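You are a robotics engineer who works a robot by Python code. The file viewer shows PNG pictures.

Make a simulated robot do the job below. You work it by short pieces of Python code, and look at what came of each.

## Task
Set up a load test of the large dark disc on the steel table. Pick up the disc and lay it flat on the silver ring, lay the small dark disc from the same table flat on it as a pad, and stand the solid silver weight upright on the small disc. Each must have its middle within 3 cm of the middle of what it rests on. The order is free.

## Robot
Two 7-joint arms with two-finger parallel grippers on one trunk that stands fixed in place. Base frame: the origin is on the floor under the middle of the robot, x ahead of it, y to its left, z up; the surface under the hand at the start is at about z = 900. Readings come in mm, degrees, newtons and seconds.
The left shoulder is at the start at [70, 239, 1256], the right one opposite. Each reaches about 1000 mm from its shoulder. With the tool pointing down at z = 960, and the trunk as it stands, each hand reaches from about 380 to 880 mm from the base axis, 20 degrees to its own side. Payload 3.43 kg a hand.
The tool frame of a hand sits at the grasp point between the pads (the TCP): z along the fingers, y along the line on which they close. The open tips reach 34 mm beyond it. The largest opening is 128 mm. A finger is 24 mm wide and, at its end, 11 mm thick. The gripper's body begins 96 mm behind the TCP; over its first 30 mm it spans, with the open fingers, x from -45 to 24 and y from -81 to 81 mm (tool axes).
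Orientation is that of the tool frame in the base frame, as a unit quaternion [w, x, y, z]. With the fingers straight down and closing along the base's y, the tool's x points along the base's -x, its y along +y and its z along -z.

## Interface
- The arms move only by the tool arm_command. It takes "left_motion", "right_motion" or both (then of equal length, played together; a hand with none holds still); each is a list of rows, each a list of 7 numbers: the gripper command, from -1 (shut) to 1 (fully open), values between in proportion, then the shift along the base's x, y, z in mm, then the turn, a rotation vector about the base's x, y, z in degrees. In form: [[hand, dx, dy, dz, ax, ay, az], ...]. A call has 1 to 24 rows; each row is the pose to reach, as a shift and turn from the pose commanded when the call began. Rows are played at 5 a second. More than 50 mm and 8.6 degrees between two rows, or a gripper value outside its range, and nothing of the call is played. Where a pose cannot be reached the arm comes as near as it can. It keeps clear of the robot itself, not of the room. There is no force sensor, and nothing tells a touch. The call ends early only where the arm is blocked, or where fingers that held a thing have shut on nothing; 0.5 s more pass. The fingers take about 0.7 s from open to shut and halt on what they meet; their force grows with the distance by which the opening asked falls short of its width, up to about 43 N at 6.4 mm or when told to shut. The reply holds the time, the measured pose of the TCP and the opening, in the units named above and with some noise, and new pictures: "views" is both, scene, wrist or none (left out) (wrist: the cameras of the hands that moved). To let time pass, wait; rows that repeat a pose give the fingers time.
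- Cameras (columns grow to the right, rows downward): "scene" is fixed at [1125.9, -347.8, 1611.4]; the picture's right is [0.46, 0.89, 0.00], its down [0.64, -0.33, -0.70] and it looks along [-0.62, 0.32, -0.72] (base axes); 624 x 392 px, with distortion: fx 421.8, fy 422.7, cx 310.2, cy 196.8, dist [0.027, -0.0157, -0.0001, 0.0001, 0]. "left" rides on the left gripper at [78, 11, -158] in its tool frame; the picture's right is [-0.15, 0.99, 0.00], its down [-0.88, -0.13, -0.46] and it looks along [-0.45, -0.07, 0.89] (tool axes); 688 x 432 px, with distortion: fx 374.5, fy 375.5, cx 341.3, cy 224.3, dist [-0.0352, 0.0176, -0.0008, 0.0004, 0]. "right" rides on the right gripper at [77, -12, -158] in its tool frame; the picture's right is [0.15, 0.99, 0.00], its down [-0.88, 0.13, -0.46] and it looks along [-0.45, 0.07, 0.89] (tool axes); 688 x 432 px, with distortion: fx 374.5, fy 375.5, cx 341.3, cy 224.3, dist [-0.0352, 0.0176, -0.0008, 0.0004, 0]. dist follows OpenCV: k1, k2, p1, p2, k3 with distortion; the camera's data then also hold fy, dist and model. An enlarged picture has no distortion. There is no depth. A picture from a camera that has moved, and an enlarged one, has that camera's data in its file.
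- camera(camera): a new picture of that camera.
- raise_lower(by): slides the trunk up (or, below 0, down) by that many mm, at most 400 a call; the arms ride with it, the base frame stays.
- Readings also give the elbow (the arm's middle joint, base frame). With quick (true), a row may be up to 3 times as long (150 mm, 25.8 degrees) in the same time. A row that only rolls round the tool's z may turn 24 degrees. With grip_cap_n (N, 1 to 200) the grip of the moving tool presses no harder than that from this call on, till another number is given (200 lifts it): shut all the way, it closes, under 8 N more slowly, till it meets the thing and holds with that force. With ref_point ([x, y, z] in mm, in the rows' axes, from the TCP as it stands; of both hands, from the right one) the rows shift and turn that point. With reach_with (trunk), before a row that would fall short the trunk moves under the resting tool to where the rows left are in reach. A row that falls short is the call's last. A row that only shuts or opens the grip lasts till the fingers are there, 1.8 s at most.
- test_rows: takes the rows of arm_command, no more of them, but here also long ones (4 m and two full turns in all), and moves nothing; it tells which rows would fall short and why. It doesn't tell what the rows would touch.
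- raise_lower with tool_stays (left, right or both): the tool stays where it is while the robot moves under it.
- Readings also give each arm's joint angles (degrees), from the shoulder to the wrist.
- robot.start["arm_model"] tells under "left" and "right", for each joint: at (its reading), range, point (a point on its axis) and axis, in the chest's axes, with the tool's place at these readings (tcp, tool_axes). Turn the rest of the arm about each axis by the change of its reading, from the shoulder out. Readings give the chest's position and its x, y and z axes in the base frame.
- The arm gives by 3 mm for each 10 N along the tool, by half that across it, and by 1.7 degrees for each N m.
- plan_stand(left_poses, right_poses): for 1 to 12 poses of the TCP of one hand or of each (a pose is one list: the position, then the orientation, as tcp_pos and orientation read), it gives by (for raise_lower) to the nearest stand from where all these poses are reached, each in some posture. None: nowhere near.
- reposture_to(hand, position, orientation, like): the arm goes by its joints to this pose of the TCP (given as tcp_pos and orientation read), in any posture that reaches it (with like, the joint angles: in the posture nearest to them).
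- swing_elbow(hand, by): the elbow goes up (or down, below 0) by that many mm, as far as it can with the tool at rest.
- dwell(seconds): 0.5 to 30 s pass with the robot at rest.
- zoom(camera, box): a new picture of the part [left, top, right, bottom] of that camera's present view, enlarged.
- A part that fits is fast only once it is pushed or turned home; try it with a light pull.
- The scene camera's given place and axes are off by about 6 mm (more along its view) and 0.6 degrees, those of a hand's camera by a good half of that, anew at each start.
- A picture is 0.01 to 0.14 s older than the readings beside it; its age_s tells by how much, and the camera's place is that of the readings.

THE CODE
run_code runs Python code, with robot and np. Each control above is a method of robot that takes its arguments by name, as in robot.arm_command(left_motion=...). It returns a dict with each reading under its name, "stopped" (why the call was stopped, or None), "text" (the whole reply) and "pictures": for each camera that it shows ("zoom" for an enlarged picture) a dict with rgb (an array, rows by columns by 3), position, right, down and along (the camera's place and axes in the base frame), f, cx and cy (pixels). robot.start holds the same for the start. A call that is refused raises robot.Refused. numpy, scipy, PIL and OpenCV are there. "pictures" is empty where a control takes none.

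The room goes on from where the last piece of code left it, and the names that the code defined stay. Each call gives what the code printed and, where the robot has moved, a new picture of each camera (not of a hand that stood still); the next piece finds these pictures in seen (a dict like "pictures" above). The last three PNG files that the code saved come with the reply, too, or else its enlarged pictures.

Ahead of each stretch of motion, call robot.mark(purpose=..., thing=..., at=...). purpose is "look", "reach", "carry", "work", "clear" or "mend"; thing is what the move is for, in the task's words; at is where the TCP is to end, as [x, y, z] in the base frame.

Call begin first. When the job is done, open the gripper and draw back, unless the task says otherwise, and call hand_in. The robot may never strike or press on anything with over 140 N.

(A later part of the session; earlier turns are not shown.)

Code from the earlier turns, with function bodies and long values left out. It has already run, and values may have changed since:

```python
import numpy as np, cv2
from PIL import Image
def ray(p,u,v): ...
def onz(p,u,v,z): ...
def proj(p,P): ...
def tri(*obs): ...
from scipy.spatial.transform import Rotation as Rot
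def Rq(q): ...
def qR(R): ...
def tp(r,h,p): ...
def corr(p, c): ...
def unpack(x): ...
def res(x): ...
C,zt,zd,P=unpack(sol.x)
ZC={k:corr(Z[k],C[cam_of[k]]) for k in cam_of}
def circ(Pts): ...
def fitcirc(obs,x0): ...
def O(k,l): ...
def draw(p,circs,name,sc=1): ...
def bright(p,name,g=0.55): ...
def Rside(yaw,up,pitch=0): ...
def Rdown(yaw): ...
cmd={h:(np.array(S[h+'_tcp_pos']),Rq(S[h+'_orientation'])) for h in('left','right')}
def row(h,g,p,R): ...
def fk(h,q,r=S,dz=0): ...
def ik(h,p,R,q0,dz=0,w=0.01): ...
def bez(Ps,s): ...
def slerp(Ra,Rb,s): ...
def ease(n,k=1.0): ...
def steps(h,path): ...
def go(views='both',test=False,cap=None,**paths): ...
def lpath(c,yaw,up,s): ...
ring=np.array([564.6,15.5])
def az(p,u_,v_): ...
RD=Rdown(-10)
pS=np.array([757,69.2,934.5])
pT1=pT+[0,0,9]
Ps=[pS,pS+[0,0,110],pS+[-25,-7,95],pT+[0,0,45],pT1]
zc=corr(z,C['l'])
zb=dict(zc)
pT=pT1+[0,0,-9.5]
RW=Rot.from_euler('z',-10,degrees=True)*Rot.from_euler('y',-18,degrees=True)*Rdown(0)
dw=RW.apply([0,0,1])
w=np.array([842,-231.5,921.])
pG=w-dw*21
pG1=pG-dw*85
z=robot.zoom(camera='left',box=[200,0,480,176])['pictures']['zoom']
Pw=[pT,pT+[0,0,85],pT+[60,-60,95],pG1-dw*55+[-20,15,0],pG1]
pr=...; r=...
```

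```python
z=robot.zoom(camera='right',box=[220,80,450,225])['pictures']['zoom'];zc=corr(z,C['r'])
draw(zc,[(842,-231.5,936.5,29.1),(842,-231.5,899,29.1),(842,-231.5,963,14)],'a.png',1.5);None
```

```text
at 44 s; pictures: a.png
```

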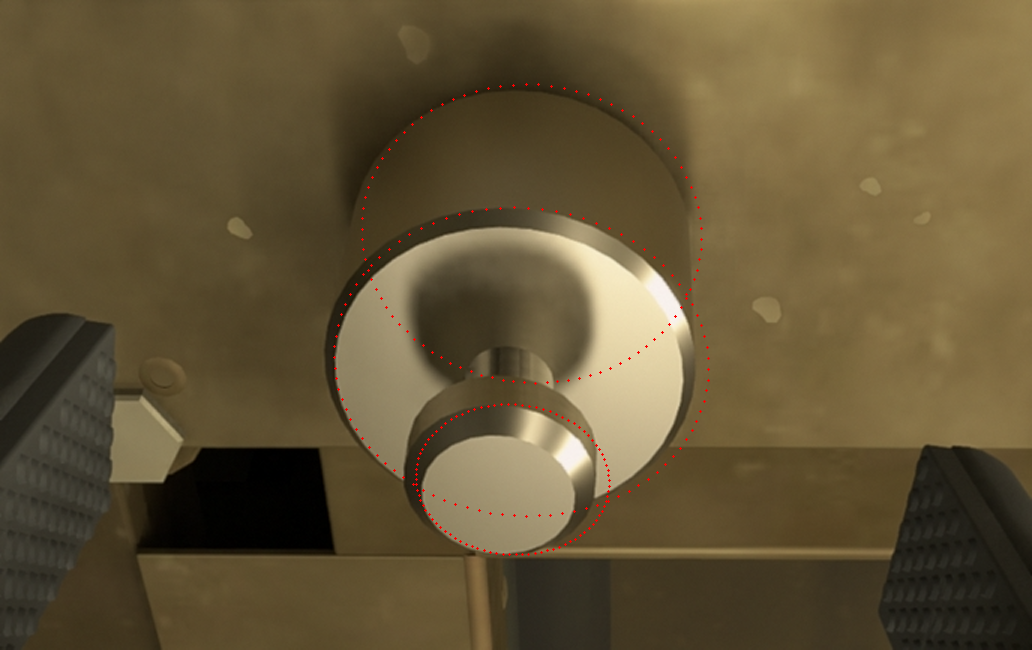

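```python
b=tri((zc,128/1.5,438/1.5),(ZC['rw'],116,304));print('bolt',b)
pG=pG+[0,-1.3,-0.5]
if b[0][0]>870 and b[0][2]<925:
    r=go(right=[(0.5-0.2*s,pG1+(pG-pG1)*s,RW) for s in ease(7)]+[(-1,pG,RW)])
    rw0=r
    zw0=robot.zoom(camera='right',box=[200,120,480,300])['pictures']['zoom']
    z=robot.zoom(camera='scene',box=[235,310,355,390])['pictures']['zoom']
```

```text
bolt (array([ 881.6, -308.7,  902.5]), [0.1, 0.1])
right 8 rows, max step (np.float64(18.2), np.float64(0.0))
right cmd [ 835.6 -231.7  940.5] meas [834.1, -232.2, 942.5] rot err [0.09 0.2  0.02] gap 57.5 [87.9, 24.3, -101.4, 60.3, -99.5, 66.3, -130.0] [472.3, -385.8, 1234.4]
stopped None t 46.6 [4.1, 1.0, 1254.8]
at 47 s; pictures: scene, right, 123_zoom.png, 124_zoom.png
```

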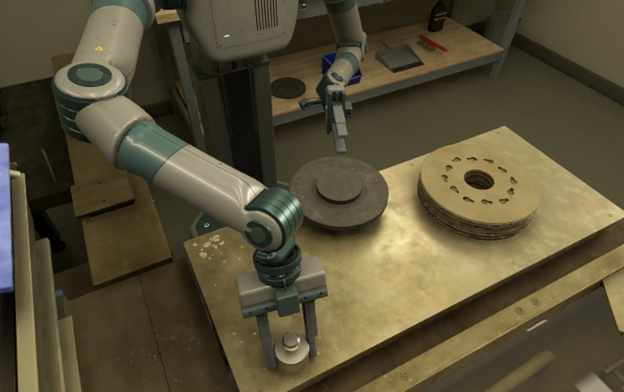

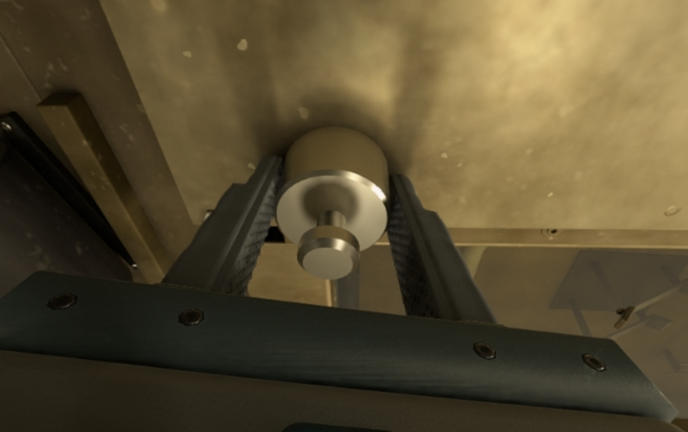

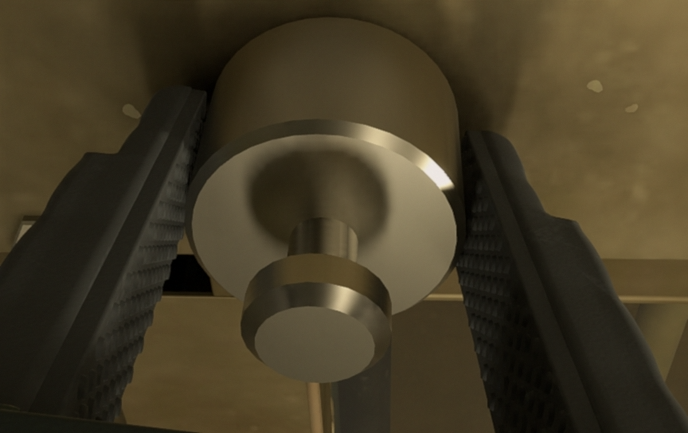

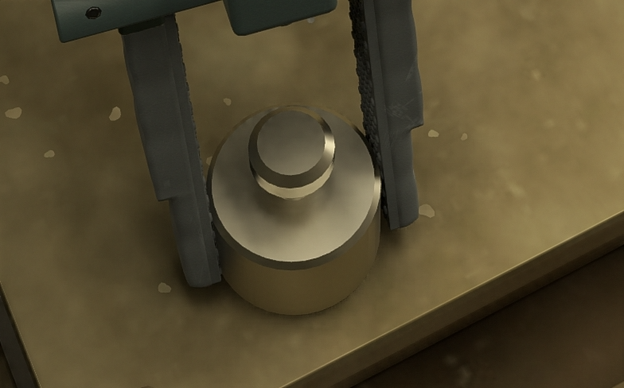

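```python
pF=np.array([556.7,16,1003.]);pF1=pF+[0,0,14]
Pc=[pG,pG+[-5,0,100],pG+[-110,100,125],pF+[15,-15,65],pF1]
robot.mark(purpose='carry',thing='solid silver weight',at=pF.tolist())
r=go(right=[(-1,bez(Pc,s),RW) for s in ease(21)])
zw1=robot.zoom(camera='right',box=[200,120,480,300])['pictures']['zoom'];bright(zw1,'b.png',.8)
z=robot.zoom(camera='left',box=[170,0,450,176])['pictures']['zoom'];zc=corr(z,C['l'])
zb=dict(zc);zb['rgb']=(255*(z['rgb']/255.)**.6).astype(np.uint8)
zb_=r['right_tcp_pos'][2]-43.5
draw(zb,[(564,14,960,50),(564,14,zb_,29),(564,14,zb_+37.5,29)],'a.png',1.5);print(zb_)
```

```text
right 21 rows, max step (np.float64(38.4), np.float64(0.0))
right cmd [ 556.7   16.  1017. ] meas [766.3, -171.6, 1034.9] rot err [ 0.07 -0.25 -0.09] gap 0.0 [96.6, 27.5, -100.5, 81.7, -100.0, 75.6, -113.5] [462.5, -408.1, 1296.4]
stopped stopped in row 9 (right hand): the held thing left the tool; the commanded pose is now the measured one t 48.8 [3.5, 1.3, 1254.8]
991.4000000000001
at 49 s; pictures: scene, right, b.png, a.png
```

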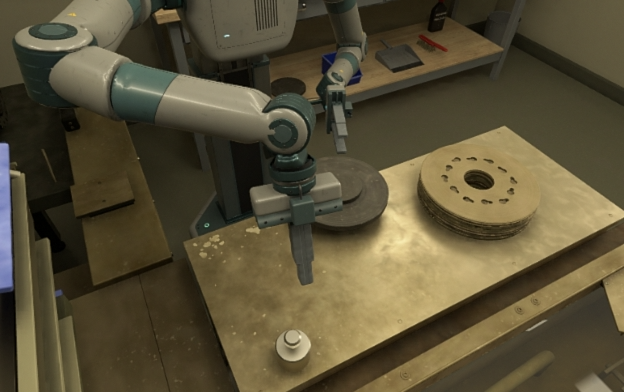

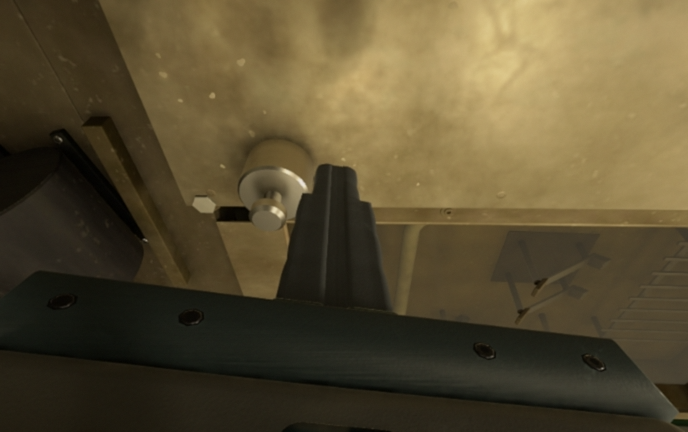

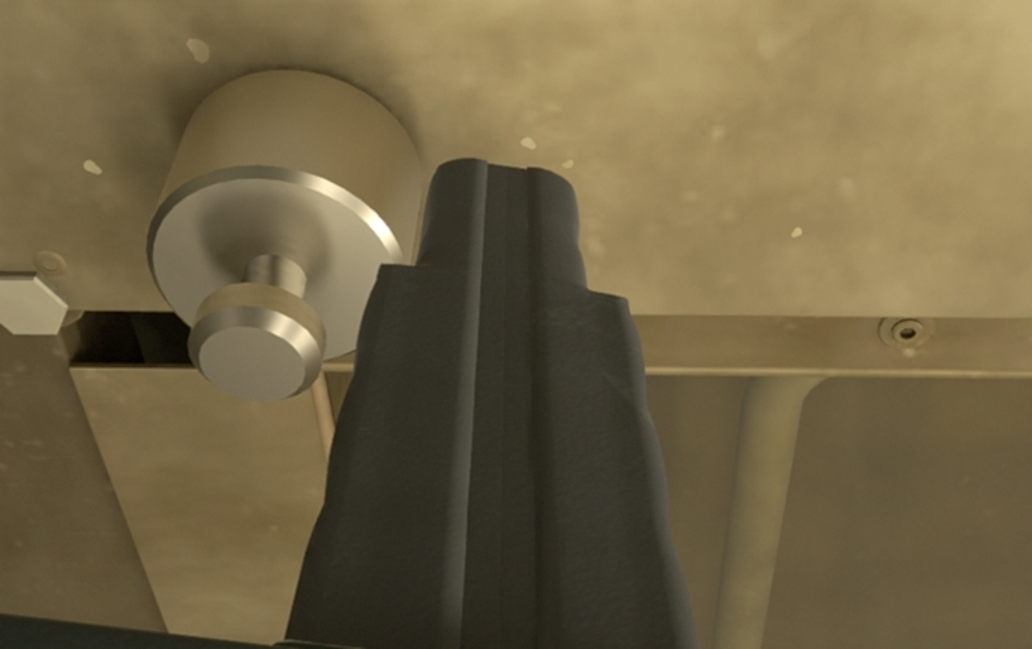

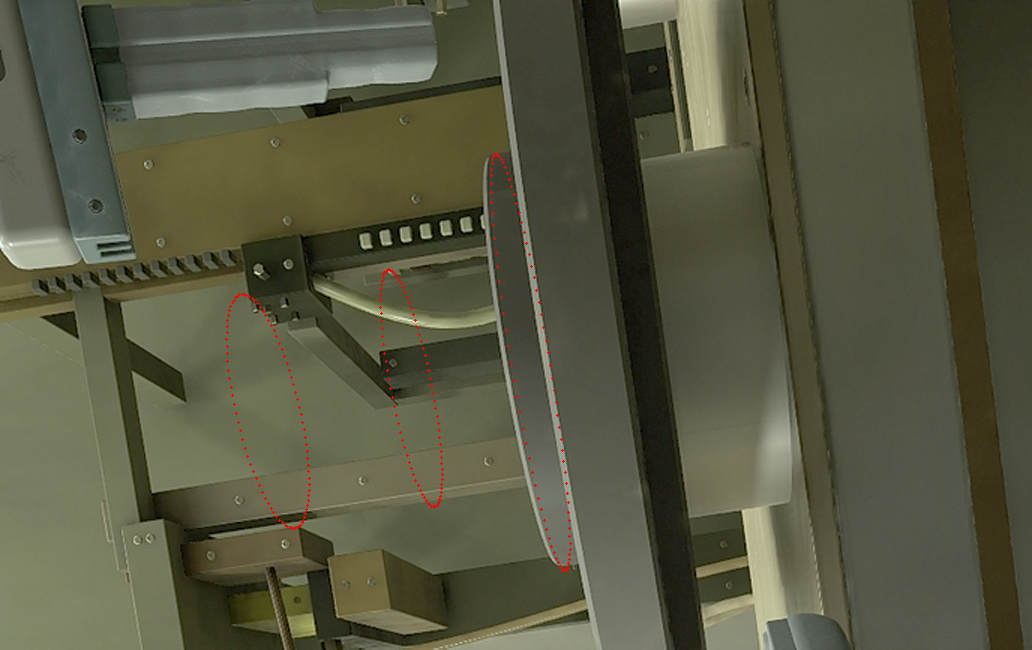

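```python
print(r['text'])
cmd['right']=(np.array(r['right_tcp_pos']),Rq(r['right_orientation']))
z=robot.zoom(camera='scene',box=[240,315,340,385])['pictures']['zoom'];zsw=corr(z,C['s'])
zc=corr(zw1,C['r'])
print('body',circ([onz(zc,u_/1.5,v_/1.5,936.5) for u_,v_ in [(146,250),(265,165),(400,255),(180,343),(350,193)]]))
print('knob top',onz(zc,252/1.5,363/1.5,966))
cs=[(837,-229,936.5,29.1),(837,-229,899,29.1),(837,-229,963,14),(837,-229,954,14),(837,-229,938.5,6.5)]
draw(zc,cs,'a.png',1.5);draw(zsw,cs,'b.png',1.5);bright(z,'c.png',.7)
```

```text
time_s: 48.8
left_tcp_pos: [392.1, 120.6, 936.7]
left_orientation: [-0.391, 0.391, -0.588, 0.59]
left_finger_gap: 39.0
left_joint angles: [-26.6, 30.0, -31.4, 139.8, -54.2, -23.1, 150.6]
left_elbow: [-71.8, 438.5, 902.1]
right_tcp_pos: [766.3, -171.6, 1034.9]
right_orientation: [0.158, 0.087, 0.984, -0.013]
right_finger_gap: 0.0
right_joint angles: [96.6, 27.5, -100.5, 81.7, -100.0, 75.6, -113.5]
right_elbow: [462.5, -408.1, 1296.4]
right joints allow a turn about the tool's z of: [290.0, -60.0]
trunk travel left (down, up): [-735.0, 205.0]
chest position: [3.5, 1.3, 1254.8]
chest axes: [[1.0, 0.0, -0.0024], [0.0, 1.0, -0.0004], [0.0024, 0.0004, 1.0]]
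stopped in row 9 (right hand): the held thing left the tool; the commanded pose is now the measured one
body (array([ 843. , -229.1]), np.float64(31.1), array([-2.1,  1.2, -1.3,  1.4,  0.7]))
knob top [ 839.51085326 -228.62782419  966.        ]
at 49 s; pictures: a.png, b.png, c.png
```

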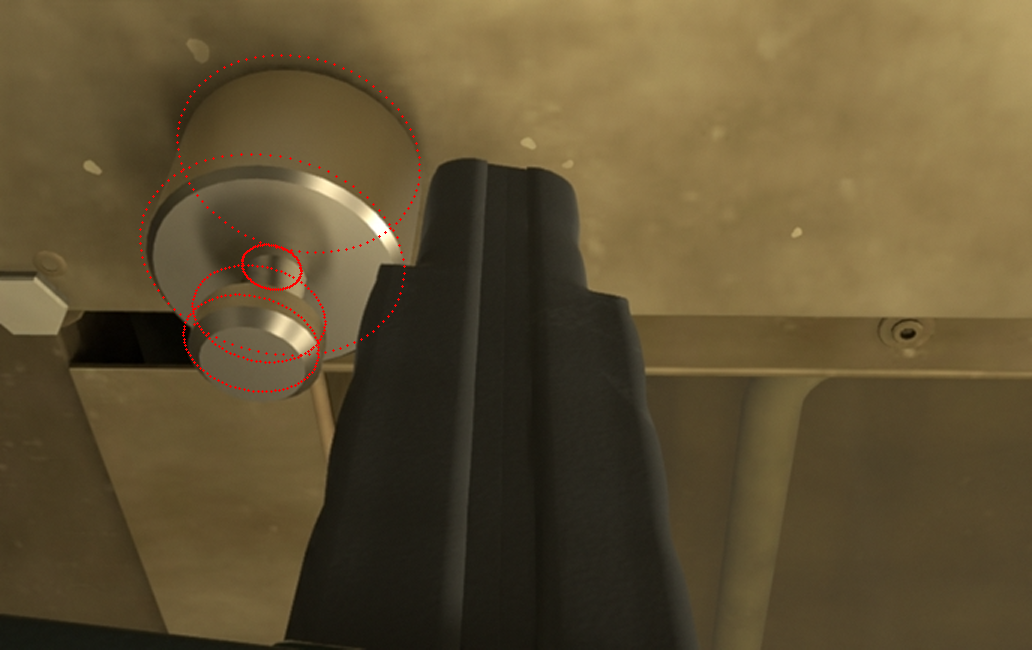

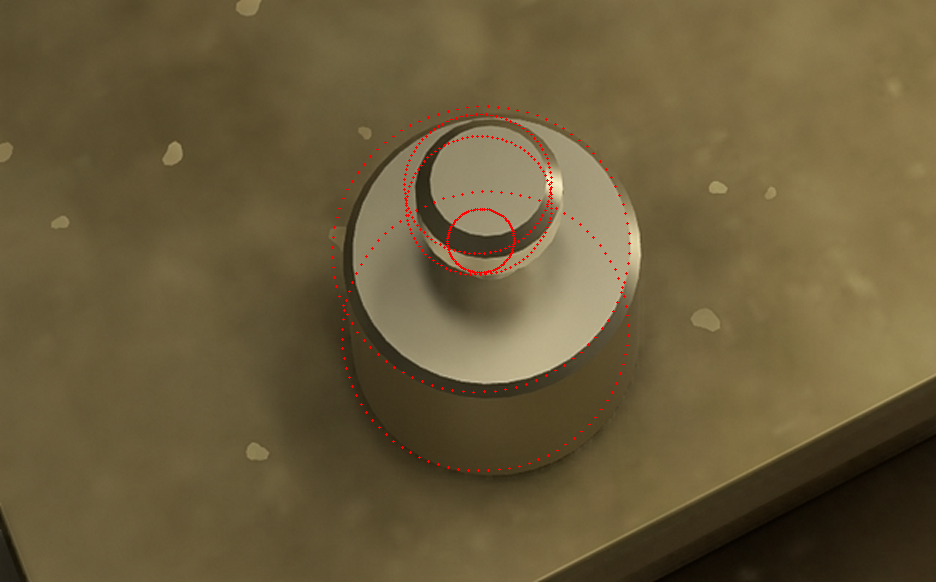

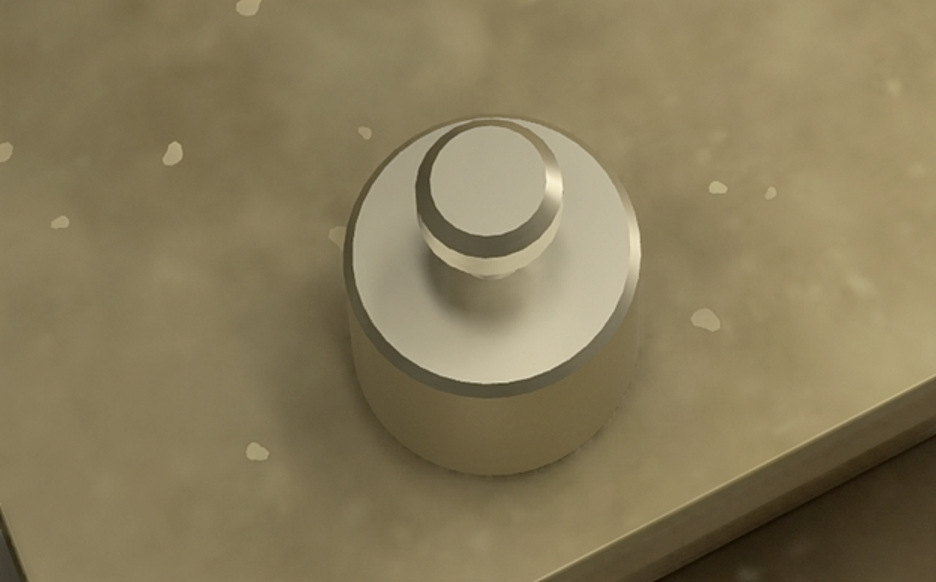

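```python
pG=np.array([834.8,-227,938.]);p0,R0=cmd['right']
Pm=[p0,pG-dw*105+[-8,12,0],pG-dw*85,pG-dw*45,pG]
robot.mark(purpose='mend',thing='solid silver weight',at=pG.tolist())
ss=ease(13)
for s in ss: 
    t_=bez(Pm,s)+34*dw;print(t_.round(0),end=' ')
r=go(right=[(0.5,bez(Pm,s),slerp(R0,RW,s)) for s in ss])
z=robot.zoom(camera='right',box=[200,100,480,300])['pictures']['zoom'];zc=corr(z,C['r'])
draw(zc,[(839.7,-228.6,936.5,29.1),(839.7,-228.6,899,29.1),(839.7,-228.6,963,14)],'a.png',1.5)
print([tp(r,'right',[x,0,34]).round(1) for x in(-12,12)])
```

```text
[ 779. -176. 1003.] [ 784. -182. 1003.] [ 791. -191. 1002.] [ 799. -201.  999.] [ 807. -209.  993.] [ 814. -216.  983.] [ 821. -221.  971.] [ 827. -224.  957.] [ 833. -226.  942.] [ 838. -227.  928.] [ 842. -228.  916.] [ 844. -229.  909.] [ 845. -229.  906.] right 13 rows, max step (np.float64(16.0), np.float64(0.0))
right cmd [ 834.8 -227.   938. ] meas [833.9, -226.5, 938.3] rot err [ 0.2  -0.03 -0.07] gap 95.8 [87.3, 24.0, -100.7, 60.5, -100.6, 66.4, -129.2] [473.4, -381.9, 1230.0]
stopped None t 51.8 [4.1, 0.9, 1254.8]
[array([ 855.5, -230.2,  909.7]), array([ 833. , -226.2,  902.3])]
at 52 s; pictures: scene, right, a.png
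```

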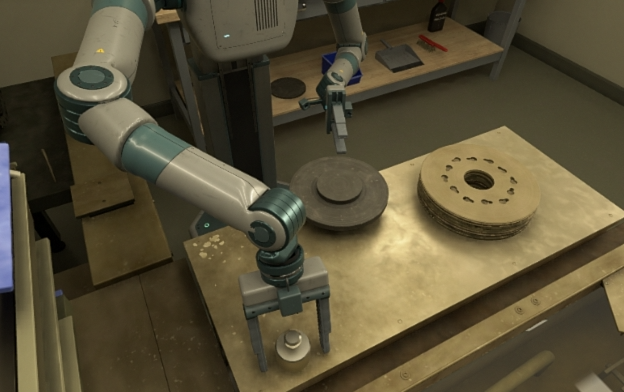

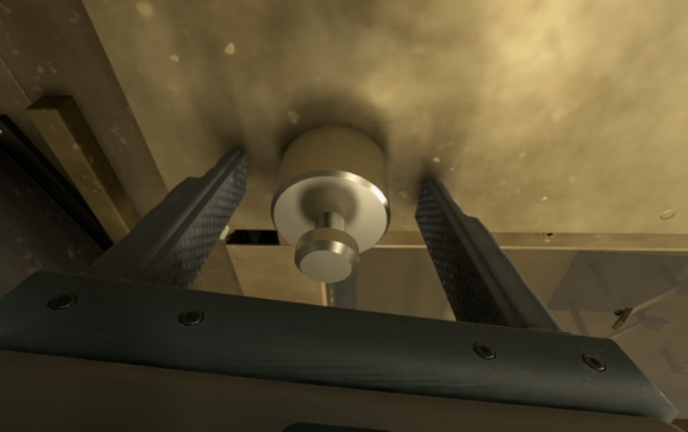

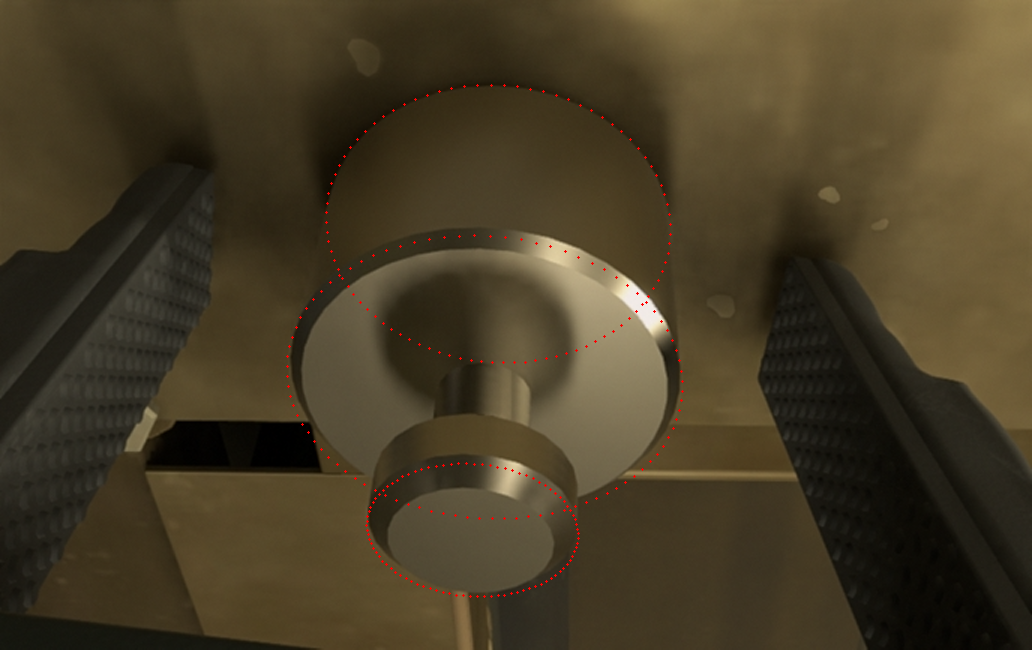

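```python
r=go(right=[(-1,pG,RW)],views='none');rw0=r
zw0=robot.zoom(camera='right',box=[200,100,480,300])['pictures']['zoom']
pU=pG+[0,0,15]
r=go(right=[(-1,pG+(pU-pG)*s,RW) for s in ease(5)],views='none')
zw1=robot.zoom(camera='right',box=[200,100,480,300])['pictures']['zoom']
z=robot.zoom(camera='scene',box=[235,305,355,385])['pictures']['zoom']
```

```text
right 1 rows, max step (np.float64(0.0), np.float64(0.0))
right cmd [ 834.8 -227.   938. ] meas [834.1, -228.1, 938.5] rot err [ 0.09 -0.02 -0.09] gap 57.5 [87.2, 24.0, -100.7, 60.5, -100.6, 66.4, -129.2] [473.4, -381.9, 1230.0]
stopped None t 52.9 [3.8, 0.7, 1254.8]
right 5 rows, max step (np.float64(4.4), np.float64(0.0))
right cmd [ 834.8 -227.   953. ] meas [834.1, -225.7, 953.7] rot err [-0.01  0.21 -0.11] gap 57.5 [88.5, 24.3, -100.4, 61.3, -100.0, 67.7, -129.2] [475.1, -385.1, 1239.8]
stopped None t 54.5 [4.6, -0.8, 1254.5]
at 54 s; pictures: scene, right, 138_zoom.png, 141_zoom.png, 142_zoom.png
```

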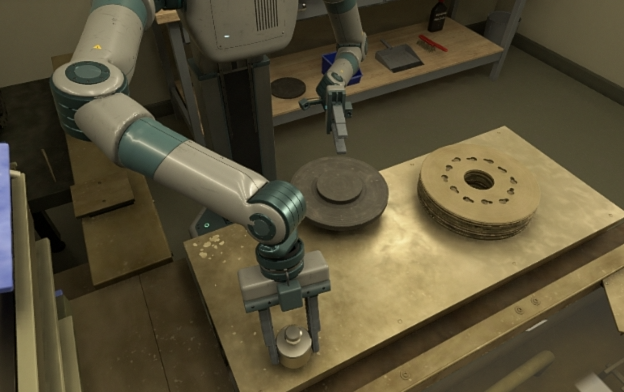

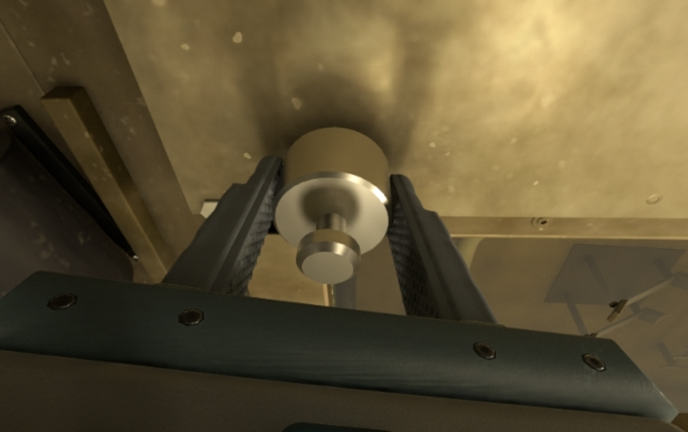

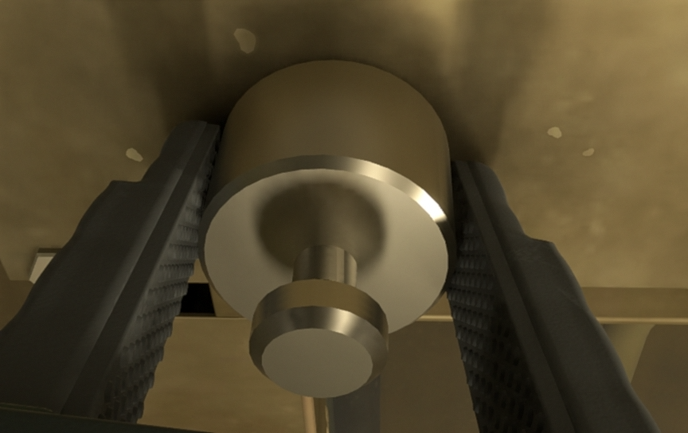

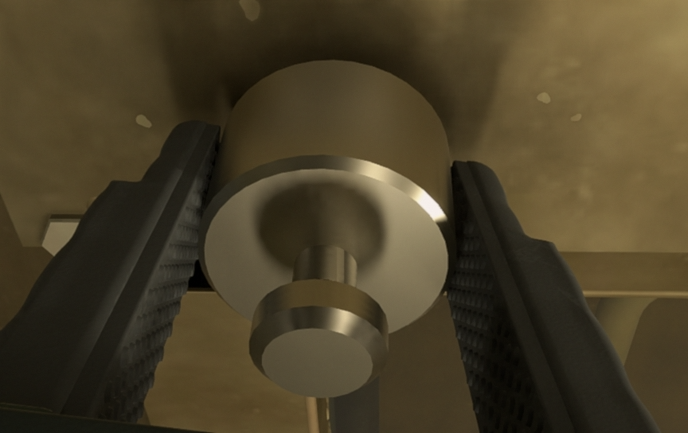

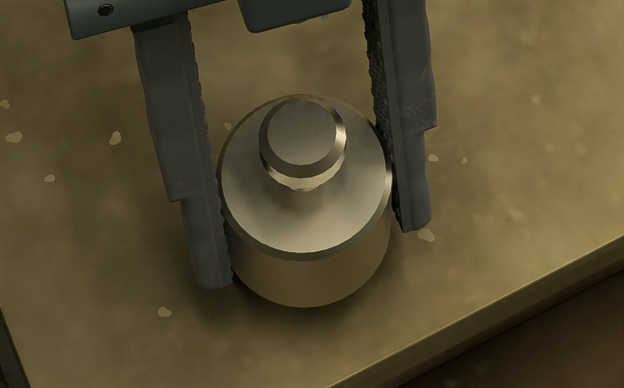

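```python
pF=np.array([558.8,15.3,1000.]);pF1=pF+[0,0,12]
Pc=[pU,pU+[-50,45,25],np.array([715,-123,1040]),pF+[25,-22,42],pF1]
for s in np.linspace(0,1,11):
    p=bez(Pc,s);print(round(np.linalg.norm(p[:2]-pF[:2])),round(p[2]-39.3),end=' | ')
robot.mark(purpose='carry',thing='solid silver weight',at=pF.tolist())
r=go(right=[(-1,bez(Pc,s),RW) for s in ease(24,.9)])
zw1=robot.zoom(camera='right',box=[200,100,480,300])['pictures']['zoom'];Image.fromarray(zw1['rgb']).save('b.png')
z=robot.zoom(camera='left',box=[170,0,450,176])['pictures']['zoom'];zc=corr(z,C['l'])
zb=dict(zc);zb['rgb']=(255*(z['rgb']/255.)**.6).astype(np.uint8)
zb_=r['right_tcp_pos'][2]-39.3
draw(zb,[(564,14,960,50),(564,14,zb_,29),(564,14,zb_+37,29)],'a.png',1.5);print(zb_)
```

```text
367 914 | 339 926 | 306 940 | 269 954 | 228 968 | 185 979 | 139 986 | 95 989 | 54 988 | 21 983 | 0 973 | right 24 rows, max step (np.float64(27.8), np.float64(0.0))
right cmd [ 558.8   15.3 1012. ] meas [557.7, 15.5, 1012.0] rot err [-0.03  0.1   0.  ] gap 57.5 [96.7, 13.2, -100.4, 111.2, -104.3, 85.1, -70.4] [493.2, -305.6, 1299.1]
stopped None t 59.7 [4.1, 0.6, 1253.8]
972.7
at 60 s; pictures: scene, right, b.png, a.png
```

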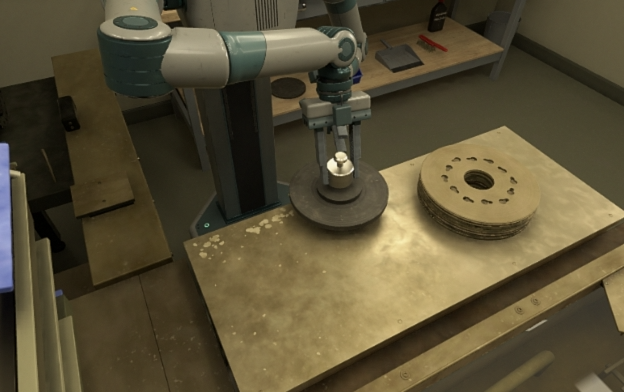

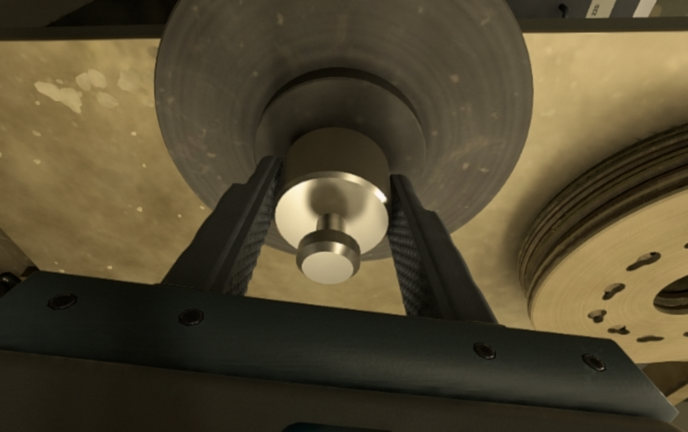

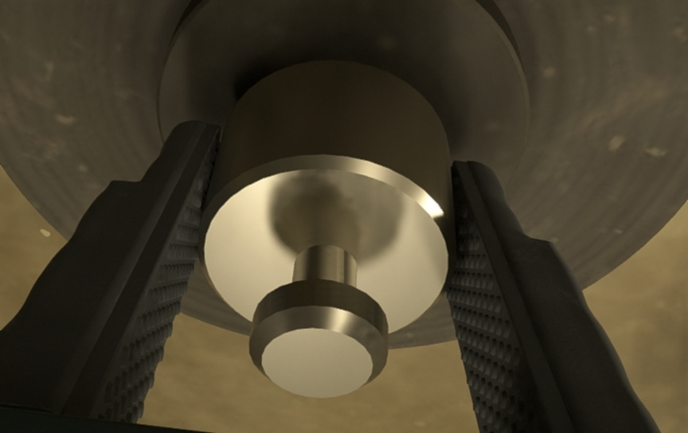

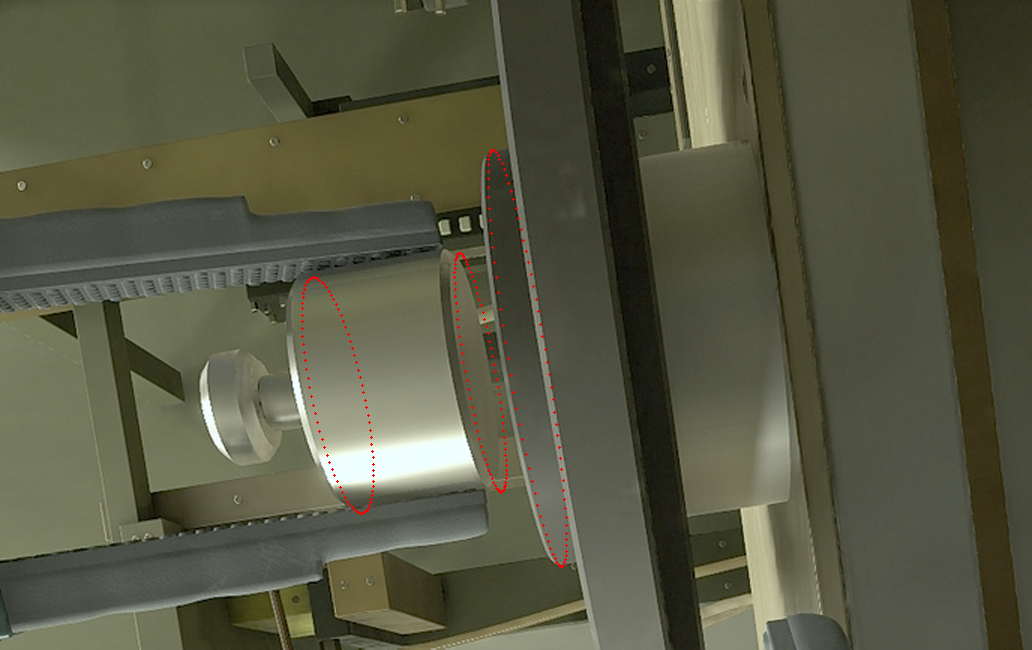

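```python
pF=pF1+[1,0.5,-13.5]
r=go(right=[(-1,pF1+(pF-pF1)*s,RW) for s in ease(5)],views='none')
z=robot.zoom(camera='left',box=[170,0,450,176])['pictures']['zoom'];bright(z,'a.png',.6)
z=robot.zoom(camera='scene',box=[280,140,400,230])['pictures']['zoom'];bright(z,'b.png',.6)
```

```text
right 5 rows, max step (np.float64(4.0), np.float64(0.0))
right cmd [559.8  15.8 998.5] meas [558.5, 16.6, 999.9] rot err [-0.02  0.1  -0.11] gap 57.5 [95.7, 12.9, -101.2, 110.9, -105.6, 84.6, -70.1] [492.3, -301.8, 1287.1]
stopped None t 60.8 [3.9, 0.5, 1253.9]
at 61 s; pictures: scene, right, a.png, b.png
```

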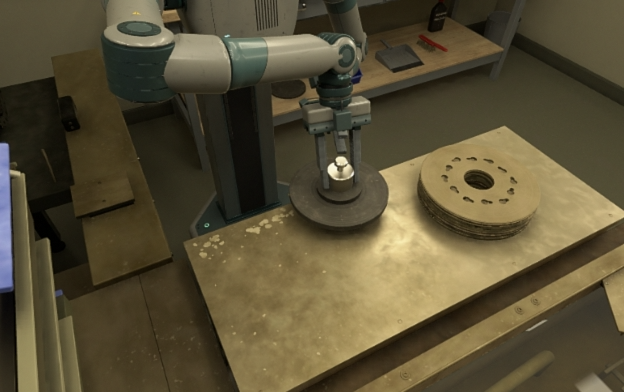

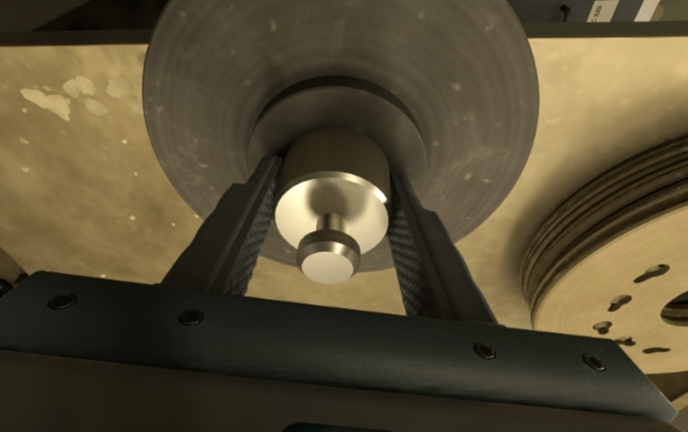

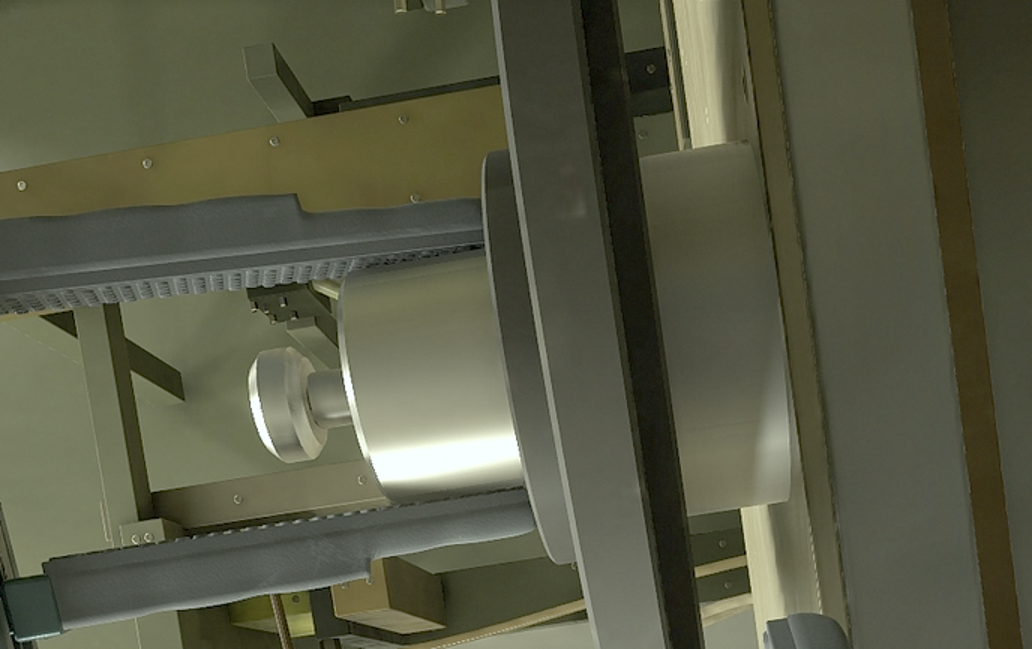

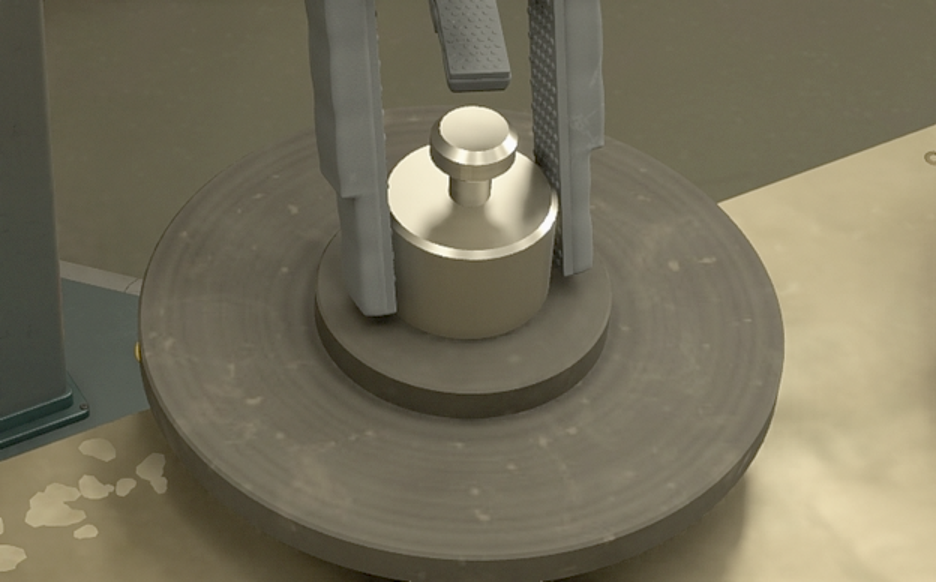

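```python
pE=pF+[0,-35,160]
robot.mark(purpose='clear',thing='solid silver weight',at=pE.tolist())
r=go(right=[(1,pF,RW)]+[(1,bez([pF,pF+[0,0,90],pF+[0,0,135],pE],s),RW) for s in ease(10)])
zs=robot.zoom(camera='scene',box=[280,140,400,235])['pictures']['zoom'];bright(zs,'a.png',.6)
zl=robot.zoom(camera='left',box=[170,0,500,210])['pictures']['zoom'];bright(zl,'b.png',.6)
```

```text
right 11 rows, max step (np.float64(27.2), np.float64(0.0))
right cmd [ 559.8  -19.2 1158.5] meas [558.6, -18.5, 1158.5] rot err [ 0.09 -0.02 -0.09] gap 127.7 [107.9, 18.5, -90.6, 111.2, -90.1, 92.5, -77.7] [463.8, -343.9, 1381.4]
stopped None t 63.8 [2.3, -0.4, 1253.0]
at 64 s; pictures: scene, right, a.png, b.png
```

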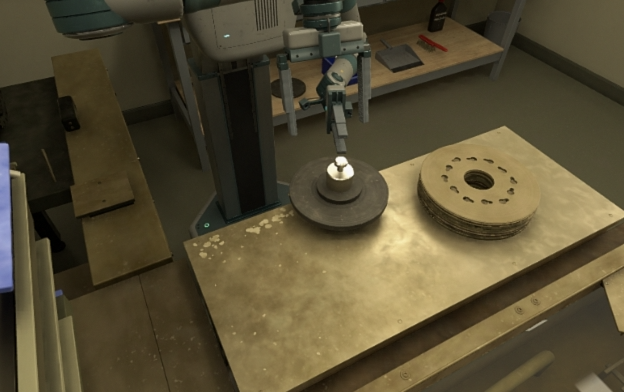

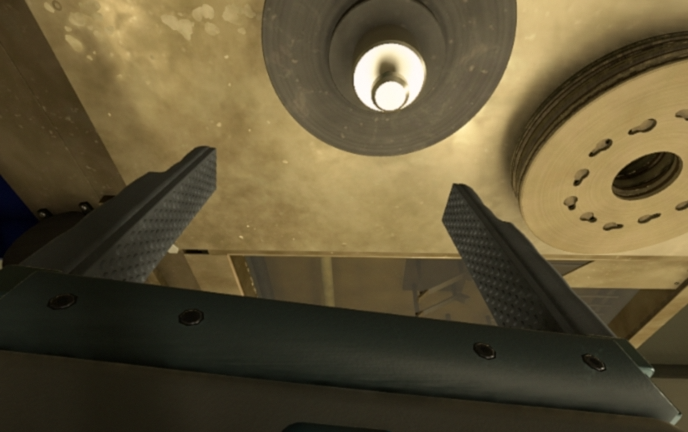

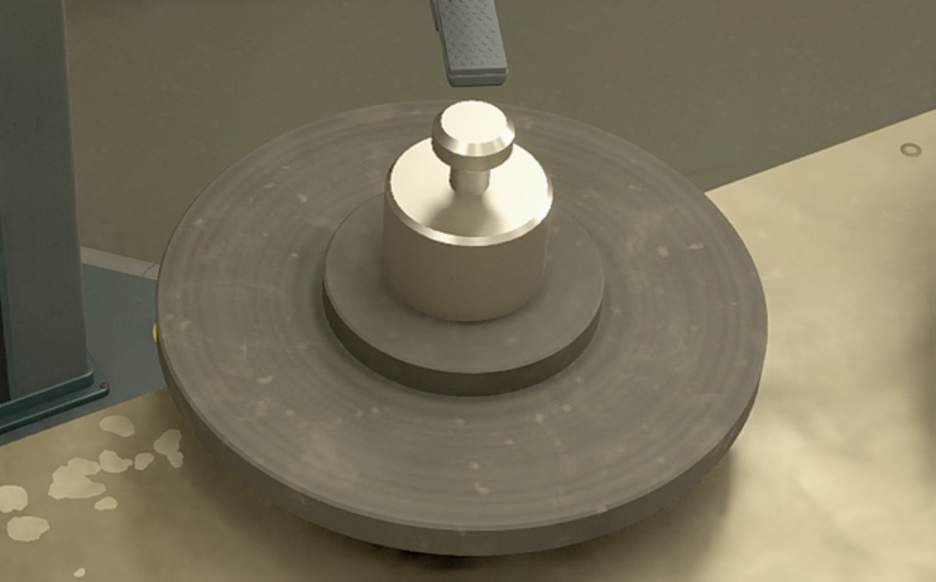

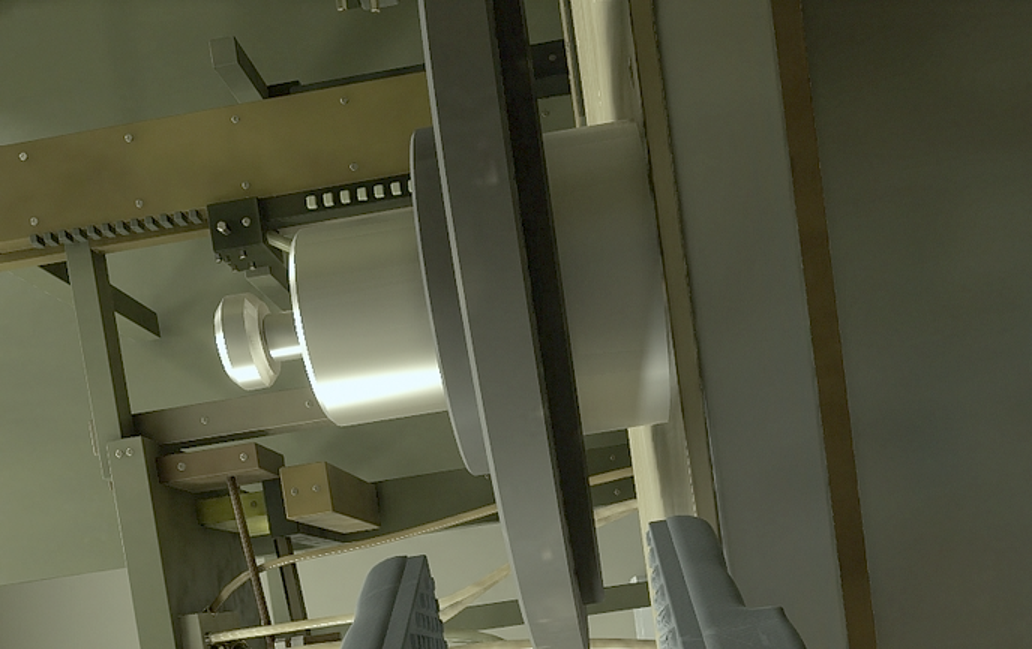

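```python
zc=corr(zs,C['s'])
for n,zz,l in [('large',946.5,[(157,305),(768,320),(460,526),(400,100)]),('small',960,[(325,280),(604,285),(465,372),(370,205)]),('weight',999,[(385,187),(553,190),(468,246)])]:
    print(n,circ([onz(zc,a/1.5,b/1.5,zz) for a,b in l]))
print('ring',ring,'left tip to disc rim',min(np.linalg.norm(tp(r,'left',[x,0,34])[:2]-[565,15])-109 for x in(-12,12)))
```

```text
large (array([563.9,  16.4]), np.float64(109.5), array([ 0.3,  0.3, -0.3, -0.3]))
small (array([566.6,  15.3]), np.float64(49.1), array([ 0.8,  0.4, -0.6, -0.6]))
weight (array([564.2,  15.6]), np.float64(29.1), array([ 0., -0.,  0.]))
ring [564.6  15.5] left tip to disc rim 57.63912293110292
at 64 s; pictures: none, as the robot has not moved
```

Request:
hand_in()

```text
Handed in.
```

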